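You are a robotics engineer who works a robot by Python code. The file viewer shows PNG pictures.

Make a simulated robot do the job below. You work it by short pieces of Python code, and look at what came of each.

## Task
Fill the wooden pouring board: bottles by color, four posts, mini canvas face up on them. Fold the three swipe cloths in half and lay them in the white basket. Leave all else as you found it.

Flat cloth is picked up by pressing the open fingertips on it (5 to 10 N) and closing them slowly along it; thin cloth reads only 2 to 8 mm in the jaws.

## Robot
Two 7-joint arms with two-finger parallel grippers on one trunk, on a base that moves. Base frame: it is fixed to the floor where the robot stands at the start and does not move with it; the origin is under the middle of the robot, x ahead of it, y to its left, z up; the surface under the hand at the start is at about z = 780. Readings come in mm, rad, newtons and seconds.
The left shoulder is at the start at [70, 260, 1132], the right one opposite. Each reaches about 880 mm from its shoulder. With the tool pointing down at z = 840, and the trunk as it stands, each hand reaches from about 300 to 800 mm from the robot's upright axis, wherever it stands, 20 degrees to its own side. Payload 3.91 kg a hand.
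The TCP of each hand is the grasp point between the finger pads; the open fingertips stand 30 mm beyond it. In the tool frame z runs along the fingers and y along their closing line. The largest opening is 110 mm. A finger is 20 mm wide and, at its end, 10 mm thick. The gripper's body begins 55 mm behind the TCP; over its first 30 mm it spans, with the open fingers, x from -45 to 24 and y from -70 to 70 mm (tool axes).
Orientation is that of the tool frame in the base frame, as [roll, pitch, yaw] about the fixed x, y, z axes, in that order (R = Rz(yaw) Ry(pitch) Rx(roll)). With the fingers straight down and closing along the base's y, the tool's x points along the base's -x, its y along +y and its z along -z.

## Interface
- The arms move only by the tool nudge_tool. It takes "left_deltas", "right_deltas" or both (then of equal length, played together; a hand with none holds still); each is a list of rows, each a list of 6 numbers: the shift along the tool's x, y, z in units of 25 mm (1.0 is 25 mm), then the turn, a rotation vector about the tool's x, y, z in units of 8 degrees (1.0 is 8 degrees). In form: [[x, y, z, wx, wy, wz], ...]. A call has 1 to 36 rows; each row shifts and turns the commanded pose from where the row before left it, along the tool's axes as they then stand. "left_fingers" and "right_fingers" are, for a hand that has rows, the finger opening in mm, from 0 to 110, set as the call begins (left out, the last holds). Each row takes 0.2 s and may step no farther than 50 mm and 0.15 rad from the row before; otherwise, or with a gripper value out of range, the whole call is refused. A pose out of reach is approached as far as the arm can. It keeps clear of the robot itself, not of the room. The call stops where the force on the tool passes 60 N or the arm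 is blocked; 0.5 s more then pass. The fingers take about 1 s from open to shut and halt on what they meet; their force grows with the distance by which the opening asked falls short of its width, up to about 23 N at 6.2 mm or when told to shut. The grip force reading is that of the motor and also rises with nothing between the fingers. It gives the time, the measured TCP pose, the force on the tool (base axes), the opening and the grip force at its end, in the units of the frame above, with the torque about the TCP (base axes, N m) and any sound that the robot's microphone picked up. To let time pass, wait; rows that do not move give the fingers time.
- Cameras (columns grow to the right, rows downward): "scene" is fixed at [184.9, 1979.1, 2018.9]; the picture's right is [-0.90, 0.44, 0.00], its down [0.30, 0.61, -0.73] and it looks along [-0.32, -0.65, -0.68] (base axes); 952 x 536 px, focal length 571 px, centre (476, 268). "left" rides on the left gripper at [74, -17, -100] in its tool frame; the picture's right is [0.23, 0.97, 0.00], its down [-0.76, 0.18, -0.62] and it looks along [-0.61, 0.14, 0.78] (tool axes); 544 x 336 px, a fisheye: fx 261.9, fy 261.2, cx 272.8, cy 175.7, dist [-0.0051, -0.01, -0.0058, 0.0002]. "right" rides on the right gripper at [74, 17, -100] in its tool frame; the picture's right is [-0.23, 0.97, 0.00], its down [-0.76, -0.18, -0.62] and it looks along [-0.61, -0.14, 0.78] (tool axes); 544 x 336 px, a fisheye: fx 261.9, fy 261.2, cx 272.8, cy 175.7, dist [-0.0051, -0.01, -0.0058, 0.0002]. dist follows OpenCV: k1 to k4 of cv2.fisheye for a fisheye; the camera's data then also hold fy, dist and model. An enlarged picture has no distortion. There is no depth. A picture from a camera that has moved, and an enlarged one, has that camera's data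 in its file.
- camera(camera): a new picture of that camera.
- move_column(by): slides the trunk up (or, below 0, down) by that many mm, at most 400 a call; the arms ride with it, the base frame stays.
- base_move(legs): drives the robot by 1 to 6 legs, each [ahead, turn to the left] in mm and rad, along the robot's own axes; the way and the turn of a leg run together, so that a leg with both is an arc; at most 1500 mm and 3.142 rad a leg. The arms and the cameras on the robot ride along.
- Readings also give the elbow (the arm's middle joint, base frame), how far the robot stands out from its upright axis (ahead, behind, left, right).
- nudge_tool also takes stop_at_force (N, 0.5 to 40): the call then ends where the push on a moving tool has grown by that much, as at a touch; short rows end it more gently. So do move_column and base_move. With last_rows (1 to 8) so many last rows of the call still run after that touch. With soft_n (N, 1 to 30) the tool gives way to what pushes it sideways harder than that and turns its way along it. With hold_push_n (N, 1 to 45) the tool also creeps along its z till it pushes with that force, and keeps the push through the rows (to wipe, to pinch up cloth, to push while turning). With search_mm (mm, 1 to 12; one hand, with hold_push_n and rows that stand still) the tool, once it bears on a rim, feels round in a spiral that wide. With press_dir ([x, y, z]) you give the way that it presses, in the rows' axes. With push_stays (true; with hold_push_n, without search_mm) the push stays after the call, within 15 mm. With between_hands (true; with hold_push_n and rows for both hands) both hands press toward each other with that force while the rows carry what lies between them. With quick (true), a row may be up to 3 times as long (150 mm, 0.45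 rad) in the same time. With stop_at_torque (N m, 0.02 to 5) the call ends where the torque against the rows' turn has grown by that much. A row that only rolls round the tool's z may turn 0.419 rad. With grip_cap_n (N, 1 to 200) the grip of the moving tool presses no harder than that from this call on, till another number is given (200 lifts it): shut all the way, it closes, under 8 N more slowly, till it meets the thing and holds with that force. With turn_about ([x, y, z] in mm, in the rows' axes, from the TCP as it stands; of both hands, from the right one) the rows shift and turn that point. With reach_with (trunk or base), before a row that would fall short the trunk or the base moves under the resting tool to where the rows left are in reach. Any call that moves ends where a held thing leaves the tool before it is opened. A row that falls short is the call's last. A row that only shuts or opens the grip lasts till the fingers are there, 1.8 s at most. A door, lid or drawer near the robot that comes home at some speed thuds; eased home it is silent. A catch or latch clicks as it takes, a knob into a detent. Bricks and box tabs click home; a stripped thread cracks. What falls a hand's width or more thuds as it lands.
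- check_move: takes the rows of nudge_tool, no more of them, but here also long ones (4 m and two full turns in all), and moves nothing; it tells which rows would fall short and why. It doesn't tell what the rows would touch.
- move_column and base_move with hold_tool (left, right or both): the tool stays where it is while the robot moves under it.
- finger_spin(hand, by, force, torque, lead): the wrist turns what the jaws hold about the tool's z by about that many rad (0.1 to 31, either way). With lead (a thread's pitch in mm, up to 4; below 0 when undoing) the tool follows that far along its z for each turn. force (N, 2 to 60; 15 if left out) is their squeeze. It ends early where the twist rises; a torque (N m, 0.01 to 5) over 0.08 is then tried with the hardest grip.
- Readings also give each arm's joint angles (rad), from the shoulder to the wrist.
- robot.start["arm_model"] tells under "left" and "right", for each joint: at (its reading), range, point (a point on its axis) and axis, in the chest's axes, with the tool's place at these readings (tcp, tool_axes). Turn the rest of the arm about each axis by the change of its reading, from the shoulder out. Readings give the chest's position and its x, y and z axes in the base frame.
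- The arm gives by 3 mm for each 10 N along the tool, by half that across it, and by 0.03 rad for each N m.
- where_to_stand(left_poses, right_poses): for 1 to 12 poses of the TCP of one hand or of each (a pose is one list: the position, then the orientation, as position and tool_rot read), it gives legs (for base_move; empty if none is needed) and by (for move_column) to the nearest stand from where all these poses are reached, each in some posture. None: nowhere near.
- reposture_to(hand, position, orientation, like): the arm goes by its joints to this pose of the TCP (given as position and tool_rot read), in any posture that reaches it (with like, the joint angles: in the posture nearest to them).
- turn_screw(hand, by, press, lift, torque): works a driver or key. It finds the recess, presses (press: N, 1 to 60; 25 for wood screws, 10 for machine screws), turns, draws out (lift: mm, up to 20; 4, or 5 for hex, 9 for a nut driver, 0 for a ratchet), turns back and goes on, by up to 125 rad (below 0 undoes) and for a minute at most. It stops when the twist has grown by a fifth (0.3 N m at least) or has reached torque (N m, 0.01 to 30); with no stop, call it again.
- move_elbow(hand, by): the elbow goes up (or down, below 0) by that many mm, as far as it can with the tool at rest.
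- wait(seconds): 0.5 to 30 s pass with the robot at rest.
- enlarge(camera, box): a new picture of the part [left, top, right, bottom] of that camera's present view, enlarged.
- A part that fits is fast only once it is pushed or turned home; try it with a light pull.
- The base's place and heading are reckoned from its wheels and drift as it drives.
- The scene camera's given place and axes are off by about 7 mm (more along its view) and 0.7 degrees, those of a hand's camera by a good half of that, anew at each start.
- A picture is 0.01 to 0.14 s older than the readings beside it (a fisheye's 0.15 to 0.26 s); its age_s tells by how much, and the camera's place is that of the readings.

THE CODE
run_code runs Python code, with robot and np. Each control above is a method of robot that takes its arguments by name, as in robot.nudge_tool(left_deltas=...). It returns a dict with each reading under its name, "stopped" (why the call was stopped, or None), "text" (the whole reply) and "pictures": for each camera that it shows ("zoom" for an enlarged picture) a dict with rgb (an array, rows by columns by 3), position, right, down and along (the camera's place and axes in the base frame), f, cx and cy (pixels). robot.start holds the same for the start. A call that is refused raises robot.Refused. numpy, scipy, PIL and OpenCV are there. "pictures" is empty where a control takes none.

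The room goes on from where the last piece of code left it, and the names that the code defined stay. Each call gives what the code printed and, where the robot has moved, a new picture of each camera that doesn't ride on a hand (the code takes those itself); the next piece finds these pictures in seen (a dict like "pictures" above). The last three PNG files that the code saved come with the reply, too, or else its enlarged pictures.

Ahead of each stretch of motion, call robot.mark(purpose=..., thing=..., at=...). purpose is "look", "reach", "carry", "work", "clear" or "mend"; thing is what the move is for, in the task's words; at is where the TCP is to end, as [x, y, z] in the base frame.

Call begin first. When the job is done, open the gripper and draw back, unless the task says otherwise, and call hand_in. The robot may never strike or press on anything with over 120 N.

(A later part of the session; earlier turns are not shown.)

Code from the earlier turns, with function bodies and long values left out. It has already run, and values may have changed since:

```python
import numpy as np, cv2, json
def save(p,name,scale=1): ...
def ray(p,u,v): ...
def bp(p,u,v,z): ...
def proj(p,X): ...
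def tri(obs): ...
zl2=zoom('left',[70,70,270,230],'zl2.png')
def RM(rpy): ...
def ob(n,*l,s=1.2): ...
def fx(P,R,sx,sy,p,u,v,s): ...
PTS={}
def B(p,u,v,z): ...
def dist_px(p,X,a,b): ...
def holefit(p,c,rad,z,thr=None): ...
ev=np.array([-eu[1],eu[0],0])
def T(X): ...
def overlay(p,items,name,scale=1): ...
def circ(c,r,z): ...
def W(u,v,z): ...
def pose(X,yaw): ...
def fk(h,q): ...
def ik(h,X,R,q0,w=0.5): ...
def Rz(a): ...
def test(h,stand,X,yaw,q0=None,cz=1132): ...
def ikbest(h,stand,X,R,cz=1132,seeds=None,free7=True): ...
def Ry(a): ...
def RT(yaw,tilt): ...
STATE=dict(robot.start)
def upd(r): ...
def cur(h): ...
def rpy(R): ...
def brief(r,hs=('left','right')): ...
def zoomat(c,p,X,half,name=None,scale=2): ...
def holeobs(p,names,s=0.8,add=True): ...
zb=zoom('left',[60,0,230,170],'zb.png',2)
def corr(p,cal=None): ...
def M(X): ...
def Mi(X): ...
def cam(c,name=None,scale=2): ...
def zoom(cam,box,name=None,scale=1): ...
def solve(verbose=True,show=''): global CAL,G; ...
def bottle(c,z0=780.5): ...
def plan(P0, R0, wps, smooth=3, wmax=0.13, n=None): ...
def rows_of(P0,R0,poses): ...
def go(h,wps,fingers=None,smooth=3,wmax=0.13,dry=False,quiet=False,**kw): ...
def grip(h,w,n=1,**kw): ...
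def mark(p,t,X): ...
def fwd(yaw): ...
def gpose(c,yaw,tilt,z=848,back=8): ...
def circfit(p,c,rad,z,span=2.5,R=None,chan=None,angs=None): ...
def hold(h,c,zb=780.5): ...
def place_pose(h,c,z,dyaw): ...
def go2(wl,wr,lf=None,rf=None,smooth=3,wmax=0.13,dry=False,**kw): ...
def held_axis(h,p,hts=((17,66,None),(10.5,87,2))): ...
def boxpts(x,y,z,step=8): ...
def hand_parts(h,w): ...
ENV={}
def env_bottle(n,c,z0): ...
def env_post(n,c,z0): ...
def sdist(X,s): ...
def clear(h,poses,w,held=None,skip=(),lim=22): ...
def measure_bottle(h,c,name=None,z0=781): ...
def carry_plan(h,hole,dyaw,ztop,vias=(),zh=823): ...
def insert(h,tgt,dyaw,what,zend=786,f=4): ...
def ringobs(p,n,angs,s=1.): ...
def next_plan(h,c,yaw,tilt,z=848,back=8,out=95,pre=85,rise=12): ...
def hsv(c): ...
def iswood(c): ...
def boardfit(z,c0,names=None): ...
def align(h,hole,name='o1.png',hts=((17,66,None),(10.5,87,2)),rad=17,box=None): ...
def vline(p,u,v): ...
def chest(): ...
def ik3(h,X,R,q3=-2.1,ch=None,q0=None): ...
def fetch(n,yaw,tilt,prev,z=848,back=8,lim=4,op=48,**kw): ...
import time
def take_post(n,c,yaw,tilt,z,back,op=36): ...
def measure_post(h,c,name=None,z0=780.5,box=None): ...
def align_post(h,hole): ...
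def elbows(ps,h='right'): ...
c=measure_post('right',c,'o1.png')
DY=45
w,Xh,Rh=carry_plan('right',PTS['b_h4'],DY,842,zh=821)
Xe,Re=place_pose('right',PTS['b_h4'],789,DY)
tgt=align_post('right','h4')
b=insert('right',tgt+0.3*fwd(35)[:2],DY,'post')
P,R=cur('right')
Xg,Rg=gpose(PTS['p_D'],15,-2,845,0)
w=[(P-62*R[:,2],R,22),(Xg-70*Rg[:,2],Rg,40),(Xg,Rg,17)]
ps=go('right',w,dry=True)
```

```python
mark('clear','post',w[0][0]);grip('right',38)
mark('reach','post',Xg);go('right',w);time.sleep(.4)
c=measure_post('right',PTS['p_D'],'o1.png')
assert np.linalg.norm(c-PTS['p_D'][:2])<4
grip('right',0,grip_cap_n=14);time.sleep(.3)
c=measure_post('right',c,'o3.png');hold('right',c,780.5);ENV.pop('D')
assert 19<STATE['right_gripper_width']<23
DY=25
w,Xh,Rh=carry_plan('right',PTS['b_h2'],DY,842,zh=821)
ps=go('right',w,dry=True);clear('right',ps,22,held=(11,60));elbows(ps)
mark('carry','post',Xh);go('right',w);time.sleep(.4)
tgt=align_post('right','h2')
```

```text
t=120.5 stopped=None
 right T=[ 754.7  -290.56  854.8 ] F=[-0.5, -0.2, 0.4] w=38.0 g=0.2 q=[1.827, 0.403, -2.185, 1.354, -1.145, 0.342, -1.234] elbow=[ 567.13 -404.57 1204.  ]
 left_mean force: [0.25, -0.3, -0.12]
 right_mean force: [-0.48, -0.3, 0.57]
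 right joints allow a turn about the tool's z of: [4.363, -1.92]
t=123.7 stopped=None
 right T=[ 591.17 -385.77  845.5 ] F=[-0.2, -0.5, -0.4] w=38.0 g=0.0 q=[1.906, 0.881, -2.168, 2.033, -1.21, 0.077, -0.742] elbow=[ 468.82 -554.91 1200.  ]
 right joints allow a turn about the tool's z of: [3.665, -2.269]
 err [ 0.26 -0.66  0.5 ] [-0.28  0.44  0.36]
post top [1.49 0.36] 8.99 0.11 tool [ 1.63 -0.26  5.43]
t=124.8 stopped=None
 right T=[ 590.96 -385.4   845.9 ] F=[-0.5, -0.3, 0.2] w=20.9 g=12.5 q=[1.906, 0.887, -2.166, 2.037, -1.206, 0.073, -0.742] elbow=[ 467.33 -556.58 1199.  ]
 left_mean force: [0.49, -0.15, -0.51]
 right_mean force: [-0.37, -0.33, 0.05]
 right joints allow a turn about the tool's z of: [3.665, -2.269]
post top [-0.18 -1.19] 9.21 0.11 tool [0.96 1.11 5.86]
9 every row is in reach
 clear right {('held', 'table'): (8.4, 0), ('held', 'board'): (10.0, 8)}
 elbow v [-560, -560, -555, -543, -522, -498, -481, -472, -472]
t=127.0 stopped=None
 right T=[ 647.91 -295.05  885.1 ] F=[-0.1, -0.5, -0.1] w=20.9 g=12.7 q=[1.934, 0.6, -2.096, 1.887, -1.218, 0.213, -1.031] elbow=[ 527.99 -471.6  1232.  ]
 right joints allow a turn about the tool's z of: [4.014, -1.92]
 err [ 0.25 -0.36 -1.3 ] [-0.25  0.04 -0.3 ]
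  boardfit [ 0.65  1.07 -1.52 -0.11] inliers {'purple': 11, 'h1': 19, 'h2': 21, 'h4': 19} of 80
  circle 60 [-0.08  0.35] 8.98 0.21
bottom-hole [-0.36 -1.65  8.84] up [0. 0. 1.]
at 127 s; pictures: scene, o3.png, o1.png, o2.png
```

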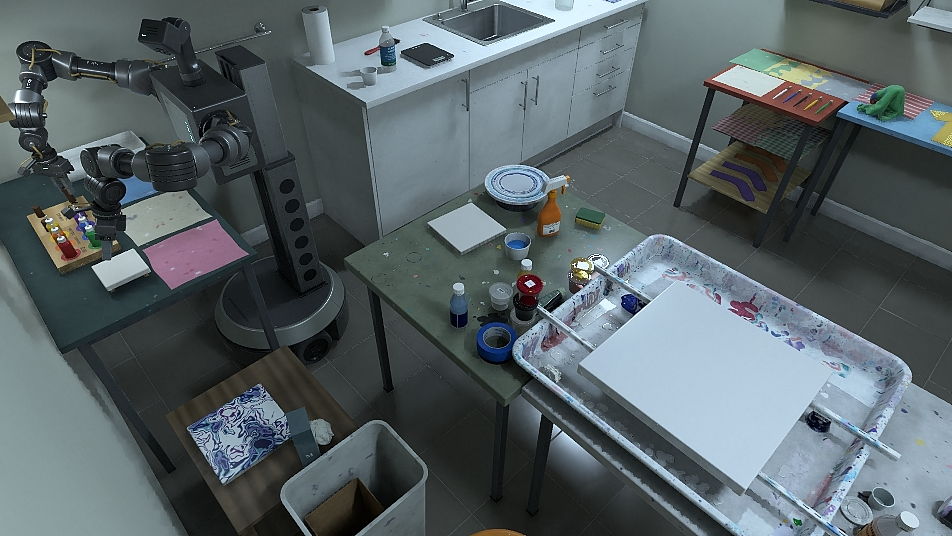

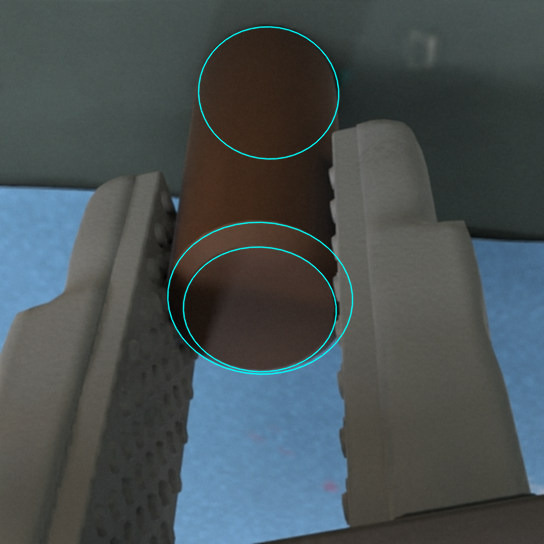

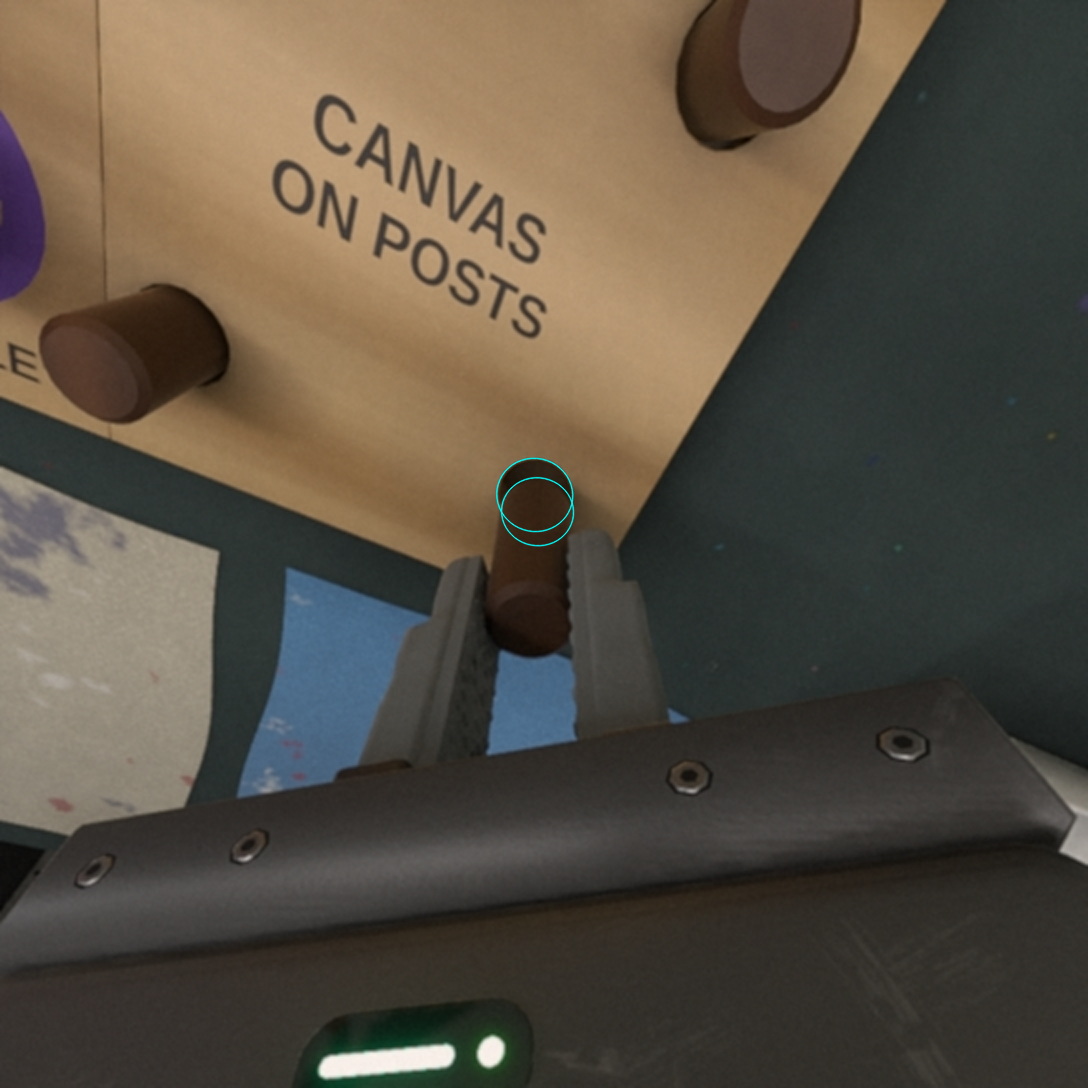

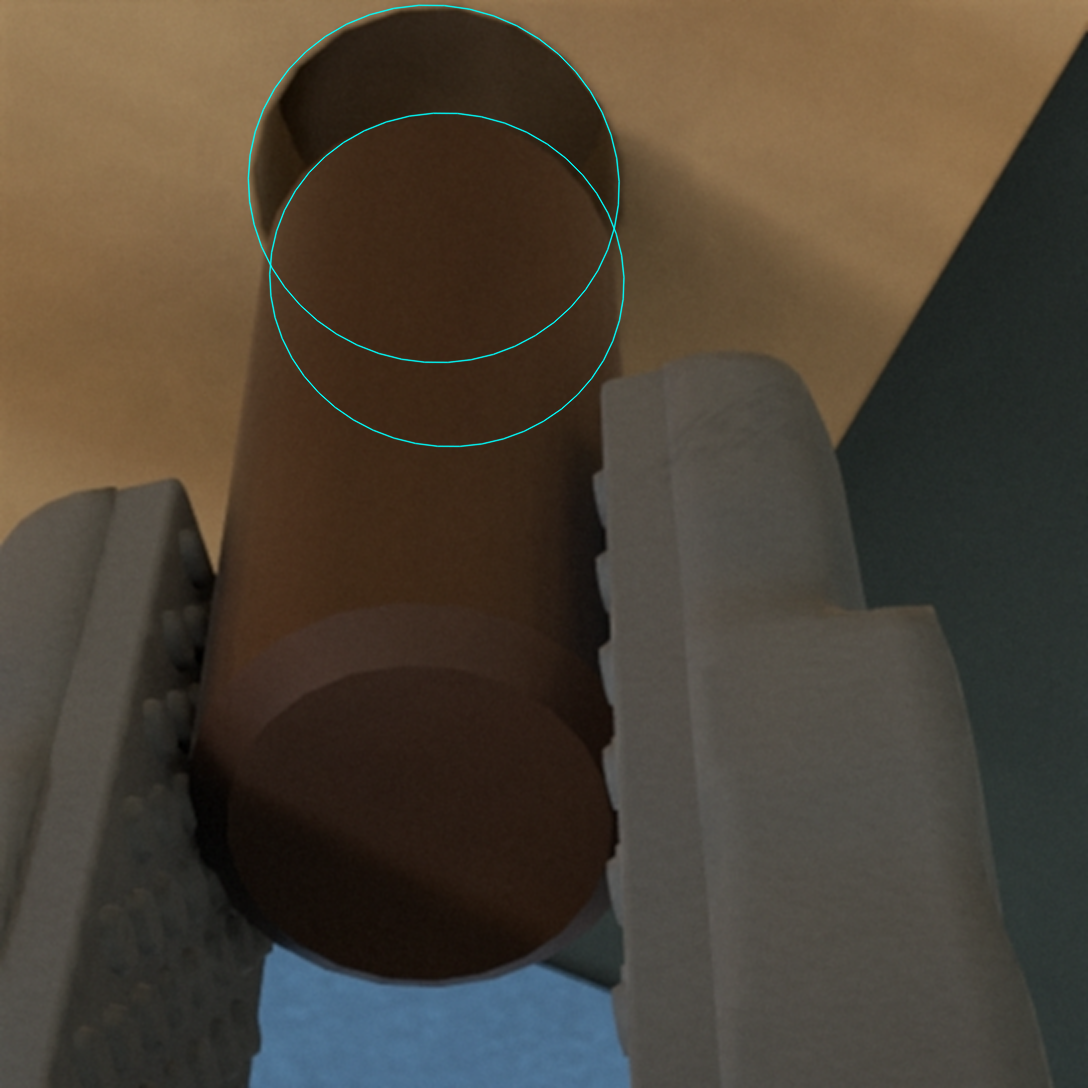

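```python
b=insert('right',tgt,DY,'post')
assert b[2]<794
env_post('P2',PTS['b_h2'],790)
L4=cam('left')
zk=zoomat('left',L4,[W(638,181,826)],95,'zk.png')
zs=zoom('scene',[70,230,170,300],'zs.png')
```

```text
t=129.2 stopped=stopped in row 7 (right hand): the force on the tool changed by as much as was asked; the commanded pose now lies on the row's line, as far along as the tool got
 right T=[ 648.7 -293.3  855.7] F=[-0.3, -0.5, 0.9] w=20.9 g=13.2 q=[1.869, 0.597, -2.105, 1.869, -1.182, 0.152, -1.047] elbow=[ 534.57 -470.3  1211.  ]
 right joints allow a turn about the tool's z of: [4.014, -1.92]
 stopped in row 7 (right hand): the force on the tool changed by as much as was asked; the commanded pose now lies on the row's line, as far along as the tool got
 err [0.13 0.53 4.3 ] [ 0.17 -0.26  0.21]
bottom [ 704.8  -110.9   790.31]
at 129 s; pictures: scene, zk.png, zs.png
```

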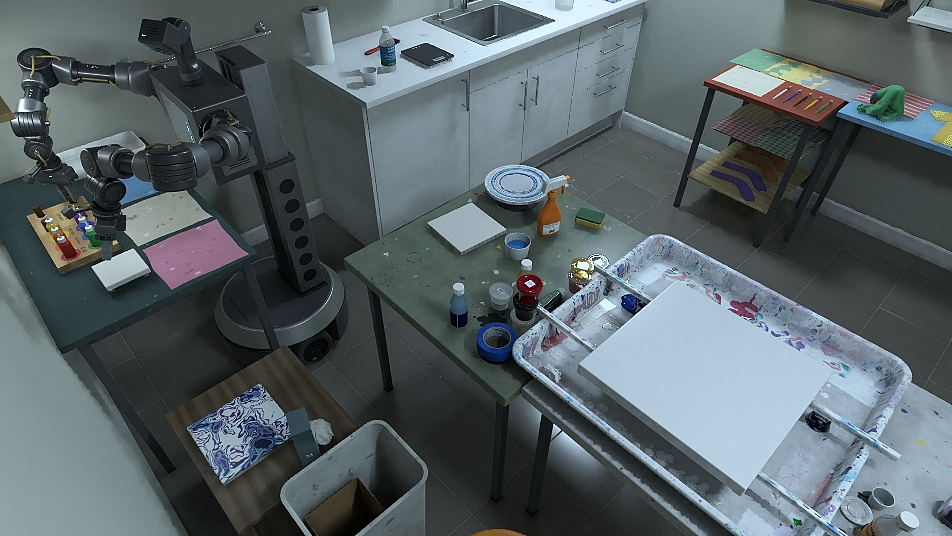

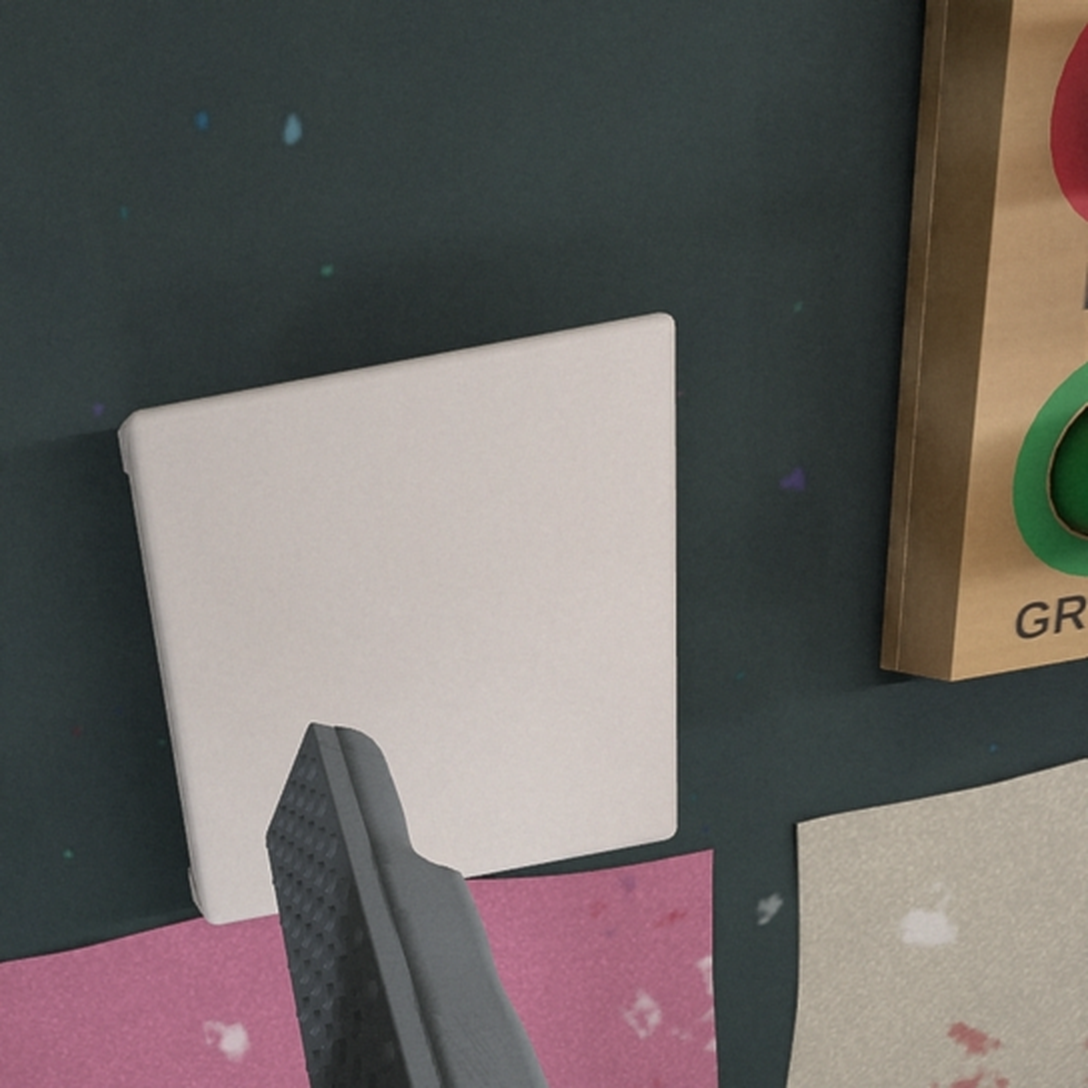

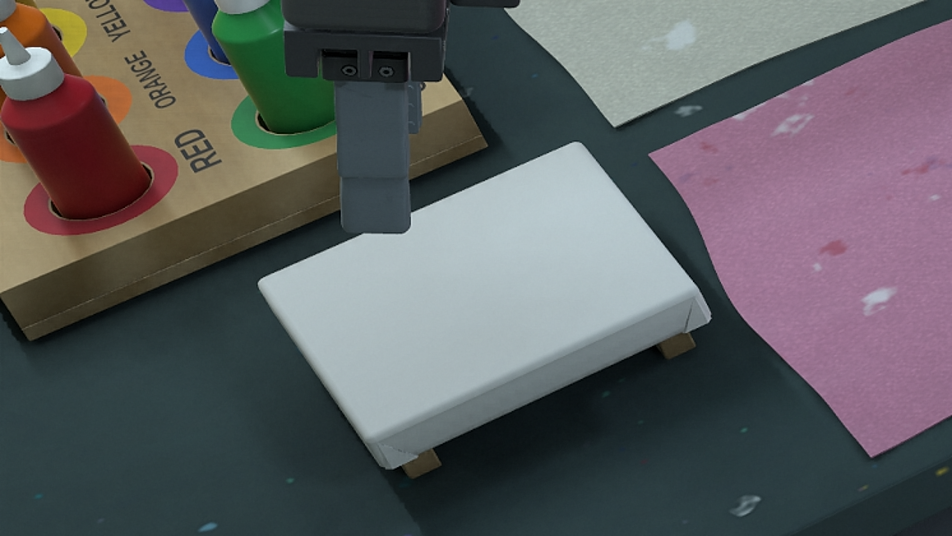

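```python
def sq(c,a,yaw,z):
    k=np.array([[1,1],[1,-1],[-1,-1],[-1,1],[1,1]])*a/2;Rr=Rz(np.radians(yaw))[:2,:2];P=k@Rr.T+c
    return np.concatenate([np.linspace(W(*P[i],z),W(*P[i+1],z),12) for i in range(4)])
for z in (824,826,828):
    print(z,[T(B(zk,u/2,v/2,z))[:2] for u,v in ((128,411),(675,310),(677,838),(210,927))],[T(B(zb,u/2,v/2,z))[:2] for u,v in ((404,716),(815,571),(988,968))],[T(B(zs,u,v,z))[:2] for u,v in ((257,281),(581,140))])
cc=np.array([638.3,182.2])
for p,n,s in ((zk,'o1.png',2),(zs,'o2.png',2),(zl2,'o3.png',2)): overlay(p,[sq(cc,127,1.8,826),sq(cc,127,1.8,810)],n,s)
```

```text
824 [array([700.26, 247.32]), array([704.41, 120.48]), array([576.96, 116.11]), array([572.56, 242.63])] [array([699.98, 247.94]), array([704.51, 120.7 ]), array([576.31, 115.44])] [array([702.74, 116.41]), array([576.  , 112.06])]
826 [array([700.13, 247.51]), array([704.25, 121.6 ]), array([577.73, 117.27]), array([573.37, 242.85])] [array([699.1 , 246.68]), array([703.6 , 120.32]), array([576.3, 115.1])] [array([702.73, 119.31]), array([576.2 , 114.97])]
828 [array([699.99, 247.7 ]), array([704.08, 122.73]), array([578.51, 118.42]), array([574.17, 243.08])] [array([698.22, 245.41]), array([702.68, 119.94]), array([576.28, 114.75])] [array([702.73, 122.22]), array([576.41, 117.89])]
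at 129 s; pictures: o1.png, o2.png, o3.png
```

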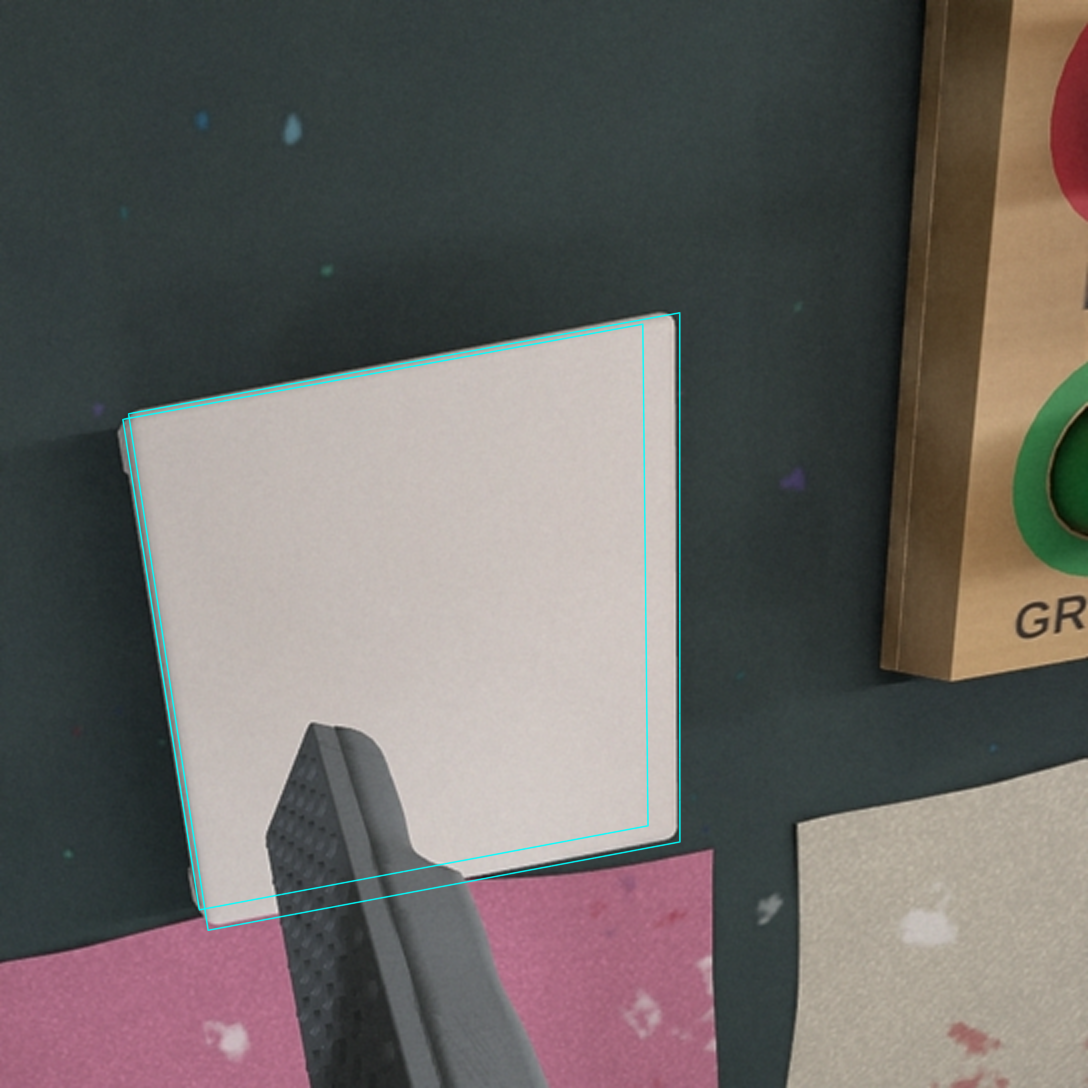

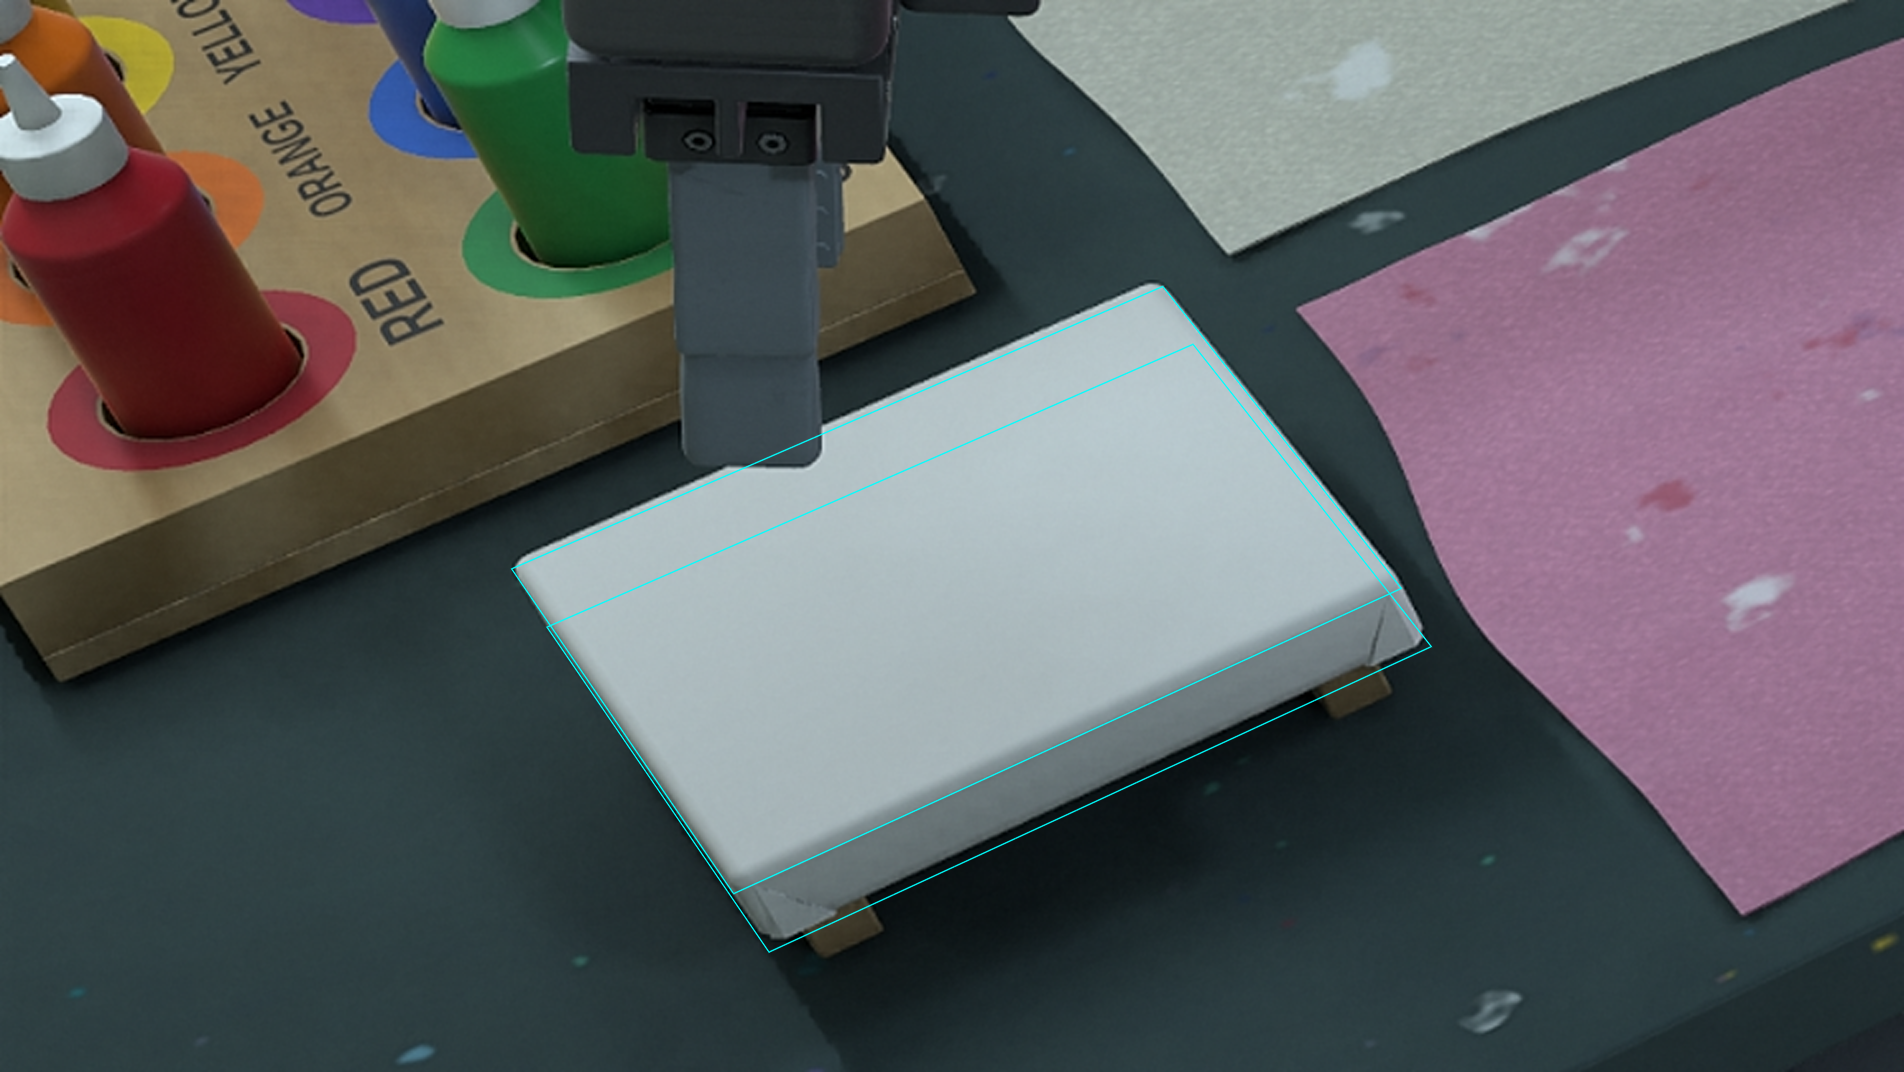

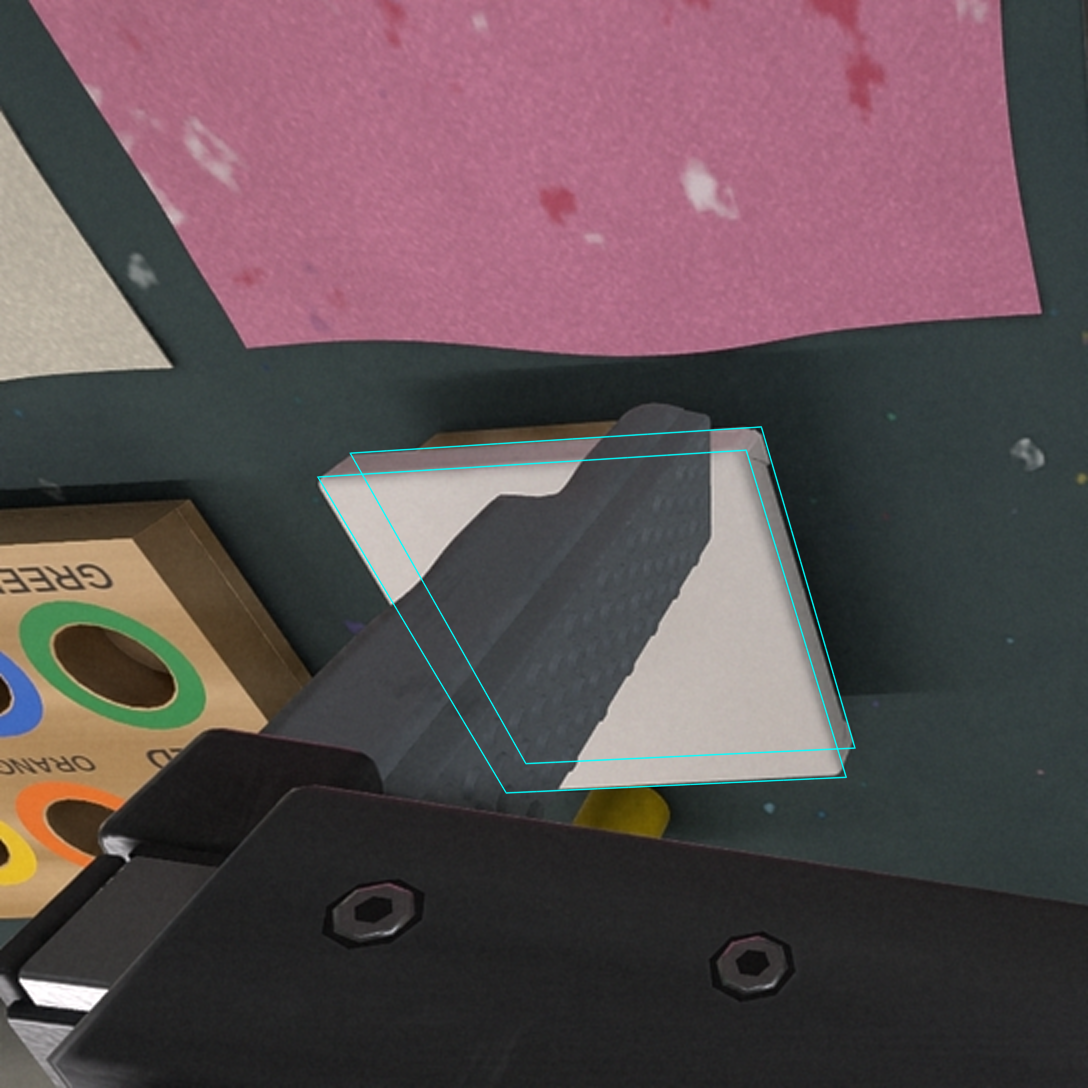

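```python
cc=np.array([638.5,181.5]);cy=1.8
nv=Rz(np.radians(cy))@ev
def cpose(h,C,z,gap,tilt=20):
    s=1 if h=='left' else -1;R=RT(-s*90+cy,tilt)
    return M(W(C[0],C[1],z))+s*nv*(63.5+gap)-R@[10,0,30],R
hc=np.mean([T(PTS['b_h%d'%i])[:2] for i in (1,2,3,4)],0);print(hc,[T(PTS['b_h%d'%i])[:2] for i in (1,2,3,4)])
XL,RLc=cpose('left',cc,818.5,7);XR,RRc=cpose('right',cc,818.5,7)
P,R=cur('right');up=np.array([0,0,1.])
wr=[(P+105*up,R,28),(XR+118*up-10*nv,RRc,42),(XR+35*up,RRc,28),(XR,RRc,14)]
wl=[(XL+118*up+25*nv,RLc,42),(XL+35*up,RLc,20),(XL,RLc,14)]
pl,pr=go2(wl,wr,dry=True);clear('left',pl,36);clear('right',pr,38)
def handdist(pl,pr,wl_=36,wr_=36):
    from scipy.spatial import cKDTree
    A=np.concatenate(list(hand_parts('left',wl_).values()));Bq=np.concatenate(list(hand_parts('right',wr_).values()))
    print(' hands apart',[int(cKDTree(A@a[1].T+a[0]).query(Bq@b[1].T+b[0])[0].min()) for a,b in zip(pl,pr)])
handdist(pl,pr)
def longrows(h,poses):
    P,R=cur(h);return rows_of(P,R,poses)
seq=lambda h:[cpose(h,cc,930,20),cpose(h,cc,818.5,7),cpose(h,cc,818.5,-2),cpose(h,cc,925,-2),cpose(h,hc,925,-2),cpose(h,hc,858,-2),cpose(h,hc,858,5)]
print(robot.check_move(left_deltas=longrows('left',seq('left')),right_deltas=longrows('right',seq('right')))['text'])
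for h in ('left','right'): clear(h,[cpose(h,hc,925,0),cpose(h,hc,858,0),cpose(h,hc,858,4)],36);print(ik3(h,*cpose(h,hc,858,0)),ik3(h,*cpose(h,cc,818,0)))
```

```text
[ 699.39 -240.76] [array([ 646.22, -189.89]), array([ 648.55, -293.66]), array([ 750.25, -187.85]), array([ 752.54, -291.65])]
21 every row is in reach
 clear left {('finger', 'canvas'): (5.1, 20)}
 clear right {('finger', 'P2'): (6.4, 0), ('finger', 'canvas'): (4.1, 20), ('body', 'green'): (21.4, 20)}
 hands apart [427, 428, 433, 439, 434, 419, 376, 332, 289, 249, 209, 170, 130, 99, 79, 67, 59, 55, 54, 54, 54]
every row is in reach
 clear left {('finger', 'yellow'): (5.7, 2), ('finger', 'purple'): (5.8, 2), ('finger', 'P1'): (17.2, 1), ('finger', 'P3'): (18.0, 1)}
(array([ 1.84, -0.22, -2.1 ,  1.22, -0.71,  0.43, -1.47]), np.float64(0.0), array([ 569.95,  130.72, 1209.87]), array([ 661.99,  -67.74, 1126.43])) (array([ 1.81,  0.87, -2.1 ,  1.92, -0.89,  0.2 , -2.06]), np.float64(0.0), array([ 475.46,  512.27, 1178.66]), array([ 618.54,  346.76, 1095.26]))
 clear right {('finger', 'P4'): (17.1, 1), ('finger', 'P2'): (18.0, 1)}
(array([ 1.87,  0.78, -2.1 ,  1.62, -0.98,  0.43, -2.27]), np.float64(0.0), array([ 496.7 , -525.91, 1200.9 ]), array([ 679.5 , -395.37, 1134.55])) (array([ 1.8 , -0.14, -2.1 ,  1.5 , -0.67,  0.23, -1.43]), np.float64(0.0), array([ 580.45, -199.46, 1199.56]), array([ 625.54,    3.3 , 1091.35]))
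at 129 s; pictures: scene
```

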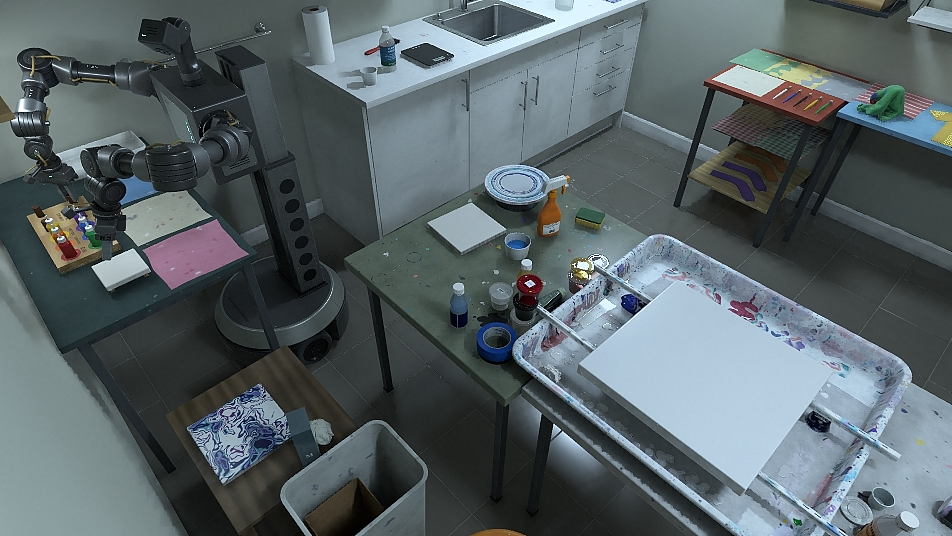

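```python
mark('clear','post',wr[0][0]);grip('right',38)
mark('reach','mini canvas',XR);go2(wl,wr,lf=24);time.sleep(.4)
L5=cam('left','L5.png');R6=cam('right','R6.png')
zs=zoom('scene',[60,200,200,300],'zs.png')
```

```text
t=129.8 stopped=None
 right T=[ 648.92 -293.25  855.5 ] F=[-0.3, -0.2, 0.2] w=37.8 g=0.1 q=[1.869, 0.597, -2.105, 1.869, -1.182, 0.152, -1.047] elbow=[ 534.57 -470.3  1211.  ]
 left_mean force: [0.05, -0.27, -0.3]
 right_mean force: [-0.42, -0.39, 0.62]
 right joints allow a turn about the tool's z of: [4.014, -1.92]
t=134.3 stopped=None
 left T=[635.04 270.02 842.7 ] F=[-0.2, 0.1, 0.2] w=25.0 g=0.0 q=[1.801, 0.89, -2.072, 1.916, -0.916, 0.206, -2.082] elbow=[ 470.88  517.82 1174.  ]
 right T=[640.78  89.97 842.1 ] F=[-0.1, -0.1, -0.3] w=37.8 g=0.0 q=[1.728, -0.093, -1.97, 1.497, -0.815, 0.176, -1.515] elbow=[ 587.71 -216.3  1176.  ]
 left joints allow a turn about the tool's z of: [0.873, -5.061]
 right joints allow a turn about the tool's z of: [4.712, -1.745]
 err left [ 0.28 -0.19 -0.57] [ 0.03 -0.08 -0.11]
 err right [ 0.36 -0.01 -1.17] [-0.14 -0.13  0.13]
at 134 s; pictures: scene, L5.png, R6.png, zs.png
```

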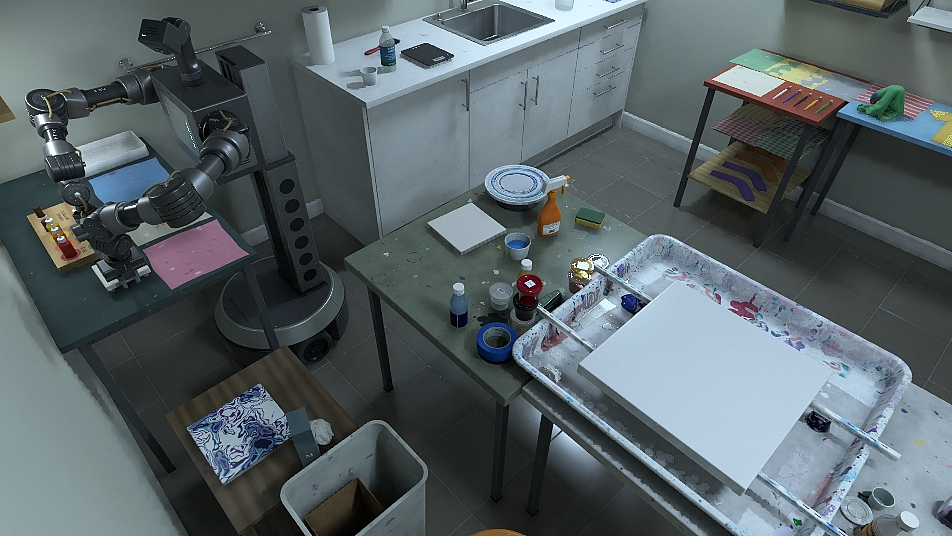

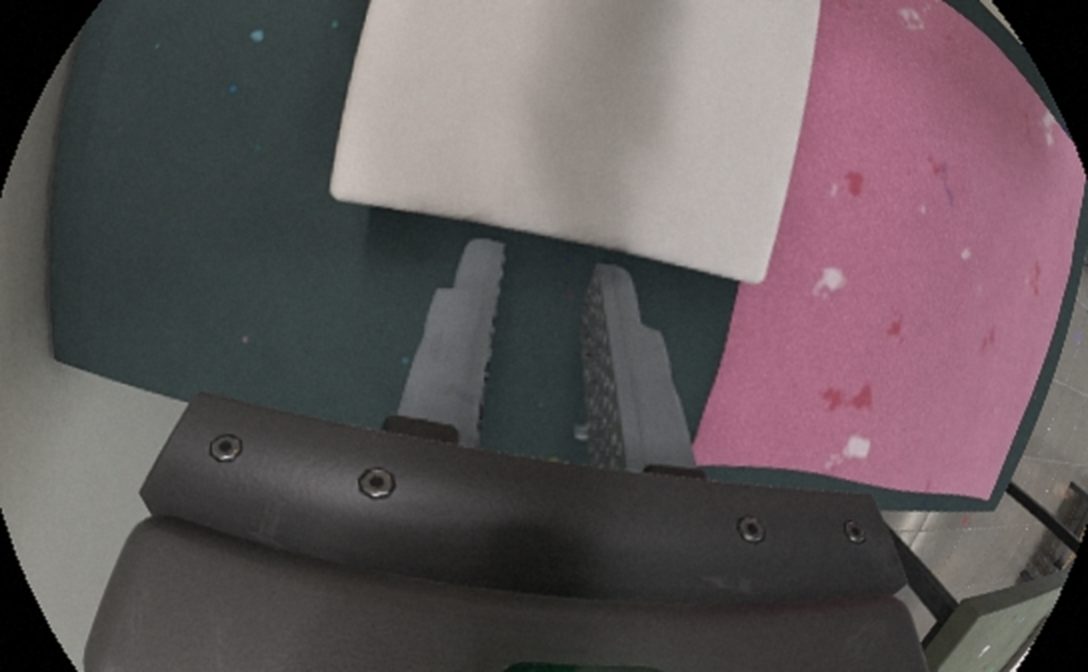

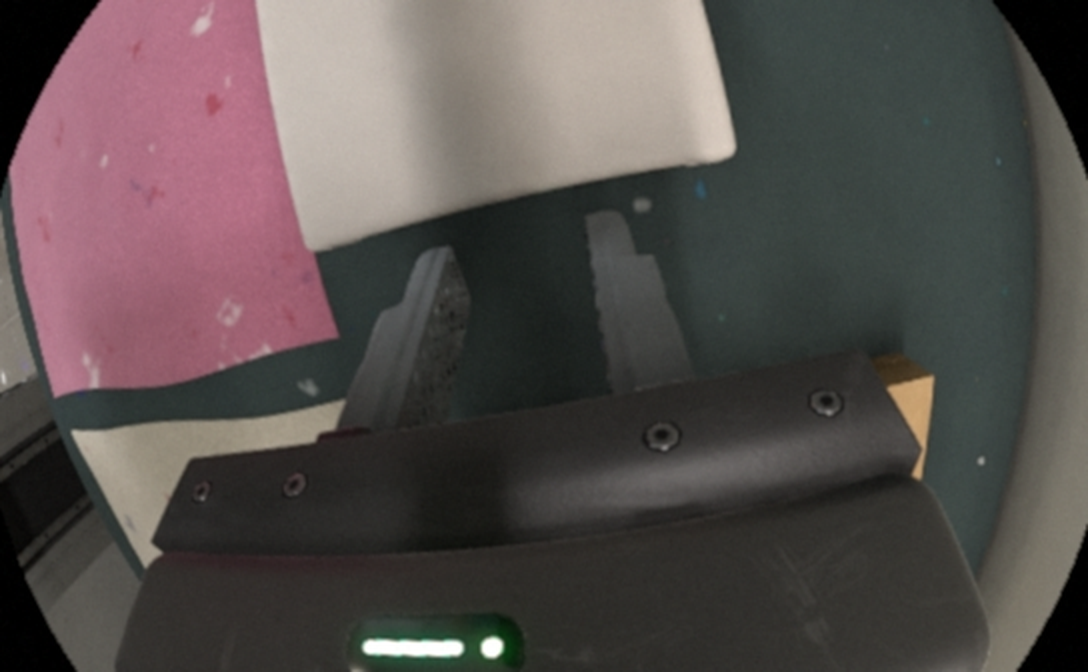

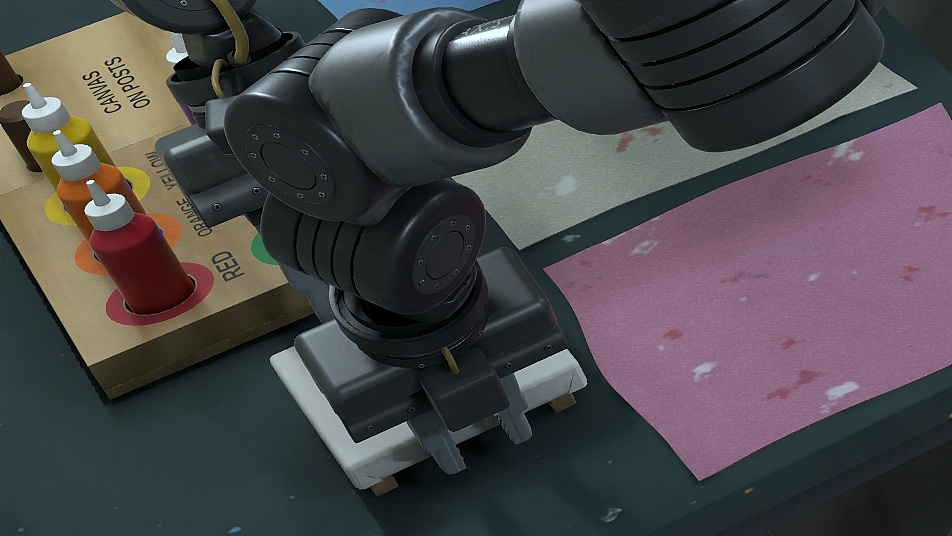

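```python
for z in (823,825,827):
    a=[T(B(L5,u/2,v/2,z)) for u,v in ((335,170),(771,260),(400,207),(700,268))];b=[T(B(R6,u/2,v/2,z)) for u,v in ((302,230),(733,132),(380,234),(660,169))]
    print(z,'L width',a[0][0]-a[1][0],'mid',(a[0][0]+a[1][0])/2,'edge',a[2][:2],a[3][:2],'R width',b[1][0]-b[0][0],'mid',(b[0][0]+b[1][0])/2,'edge',b[2][:2],b[3][:2])
for h in ('left','right'):
    P,R=cur(h);print(h,T(Mi(P+R@[10,0,30])))
```

```text
823 L width 126.55821491205245 mid 636.489095115297 edge [679.5  247.72] [594.8  244.66] R width 127.23315303581126 mid 641.6289271326937 edge [603.28 117.89] [683.38 120.84]
825 L width 124.74918779662585 mid 636.7207654155932 edge [679.11 247.54] [595.63 244.52] R width 125.4380802901054 mid 641.9322790187407 edge [604.13 117.95] [683.09 120.86]
827 L width 122.94016068119913 mid 636.9524357158895 edge [678.73 247.36] [596.46 244.38] R width 123.64300754439955 mid 642.2356309047877 edge [604.97 118.02] [682.81 120.89]
left [636.75 251.78 817.93]
right [640.88 110.95 817.27]
at 134 s; pictures: none, as the robot has not moved
```

```python
(PL_,RL_),(PR_,RR_)=cur('left'),cur('right')
mark('reach','mini canvas',PR_+8*nv)
go2([(PL_-5.4*nv,RL_,4)],[(PR_+8.1*nv+[0,0,.5],RR_,4)],smooth=1)
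def mid_about():
    (PL_,RL_),(PR_,RR_)=cur('left'),cur('right');m=(PL_+RL_@[10,0,30]+PR_+RR_@[10,0,30])/2
    return [float(a) for a in RR_.T@(m-PR_)]
r=upd(robot.nudge_tool(left_deltas=[[0]*6]*5,right_deltas=[[0]*6]*5,hold_push_n=10,between_hands=True,turn_about=mid_about()))
print(r['text'])
```

```text
t=135.1 stopped=None
 left T=[634.85 264.78 842.5 ] F=[0.1, 0.4, 0.0] w=25.0 g=0.1 q=[1.796, 0.88, -2.068, 1.922, -0.915, 0.197, -2.068] elbow=[ 474.21  514.83 1174.  ]
 right T=[640.1   98.46 842.2 ] F=[0.0, -0.4, -0.5] w=37.8 g=0.1 q=[1.726, -0.113, -1.969, 1.473, -0.819, 0.182, -1.513] elbow=[ 585.7  -208.49 1175.  ]
 left joints allow a turn about the tool's z of: [1.047, -5.061]
 right joints allow a turn about the tool's z of: [4.712, -1.92]
 err left [-0.36  0.16 -0.2 ] [-0.   -0.    0.11]
 err right [-0.42  0.39 -0.4 ] [ 0. -0.  0.]
clock: 136.3
left_position: [542.2, 422.4, 842.9]
left_tool_rot: [-3.14, -0.337, -1.271]
left_force: [-3.2, 10.0, 0.5]
left_mean force: [-2.67, 8.3, 0.27]
left_wrist_torque: [0.21, 0.06, -0.03]
left_gripper_width: 25.0
left_gripper_force: 0.0
left_joint angles: [1.799, 0.873, -2.066, 1.925, -0.925, 0.19, -2.056]
left_elbow: [323.0, 621.0, 1175.0]
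right_position: [592.2, 265.0, 842.3]
right_tool_rot: [-3.135, -0.333, 1.866]
right_force: [2.8, -9.5, 0.0]
right_mean force: [2.28, -8.06, -0.13]
right_wrist_torque: [-0.23, -0.11, 0.03]
right_gripper_width: 37.8
right_gripper_force: 0.1
right_joint angles: [1.728, -0.124, -1.97, 1.456, -0.829, 0.199, -1.511]
right_elbow: [619.0, -42.0, 1176.0]
left joints allow a turn about the tool's z of: [1.047, -5.061]
right joints allow a turn about the tool's z of: [4.712, -1.92]
trunk travel left (down, up): [-640.0, 300.0]
robot x, y, heading: [146.7, 16.9, 0.269]
stands out: [550.0, 280.0, 610.0, 320.0]
chest position: [146.2, 19.7, 1129.6]
chest axes: [[0.9639, 0.2661, -0.0002], [-0.2661, 0.9639, -0.0002], [0.0002, 0.0003, 1.0]]
at 136 s; pictures: scene
```

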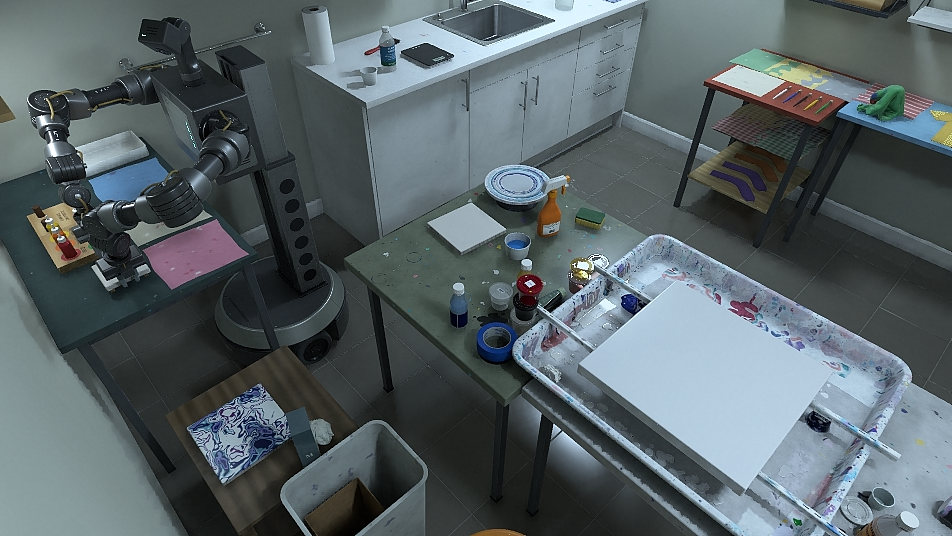

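```python
RC={'left':RL_,'right':RR_}
def shift_rows(wps,smooth=3):
    ps=plan(np.zeros(3),np.eye(3),[(np.array(d,float),np.eye(3),s) for d,s in wps],smooth);D=np.diff([np.zeros(3)]+[p[0] for p in ps],axis=0)
    return {h+'_deltas':[[*map(float,RC[h].T@d/25),0,0,0] for d in D] for h in RC}
def tips():
    t={h:T(Mi(cur(h)[0]+cur(h)[1]@[10,0,30])) for h in RC};print('tips',t,'mid',(t['left']+t['right'])/2);return t
t0=tips()
mark('carry','mini canvas',cur('right')[0]+[0,0,108])
r=upd(robot.nudge_tool(**shift_rows([([0,0,108],18)]),hold_push_n=10,between_hands=True,turn_about=mid_about()));brief(r);tips()
time.sleep(.4);L6=cam('left','L6.png');R7=cam('right','R7.png')
zs=zoom('scene',[50,180,190,300],'zs.png')
```

```text
tips {'left': array([636.42, 245.86, 817.89]), 'right': array([641.25, 119.41, 817.22])} mid [638.83 182.64 817.56]
t=138.4 stopped=None
 left T=[635.28 259.17 951.2 ] F=[-0.2, 0.5, 0.3] w=25.0 g=0.0 q=[2.004, 0.888, -1.965, 1.967, -1.091, 0.379, -1.97] elbow=[ 457.02  516.44 1228.  ]
 right T=[640.76 103.88 950.3 ] F=[-0.5, -0.2, -0.4] w=37.8 g=0.1 q=[1.909, -0.098, -1.845, 1.489, -0.922, 0.347, -1.45] elbow=[ 571.05 -212.77 1246.  ]
 left joints allow a turn about the tool's z of: [1.047, -4.887]
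 right joints allow a turn about the tool's z of: [4.712, -1.92]
tips {'left': array([637.  , 240.98, 926.39]), 'right': array([640.78, 124.84, 925.47])} mid [638.89 182.91 925.93]
at 139 s; pictures: scene, L6.png, R7.png, zs.png
```

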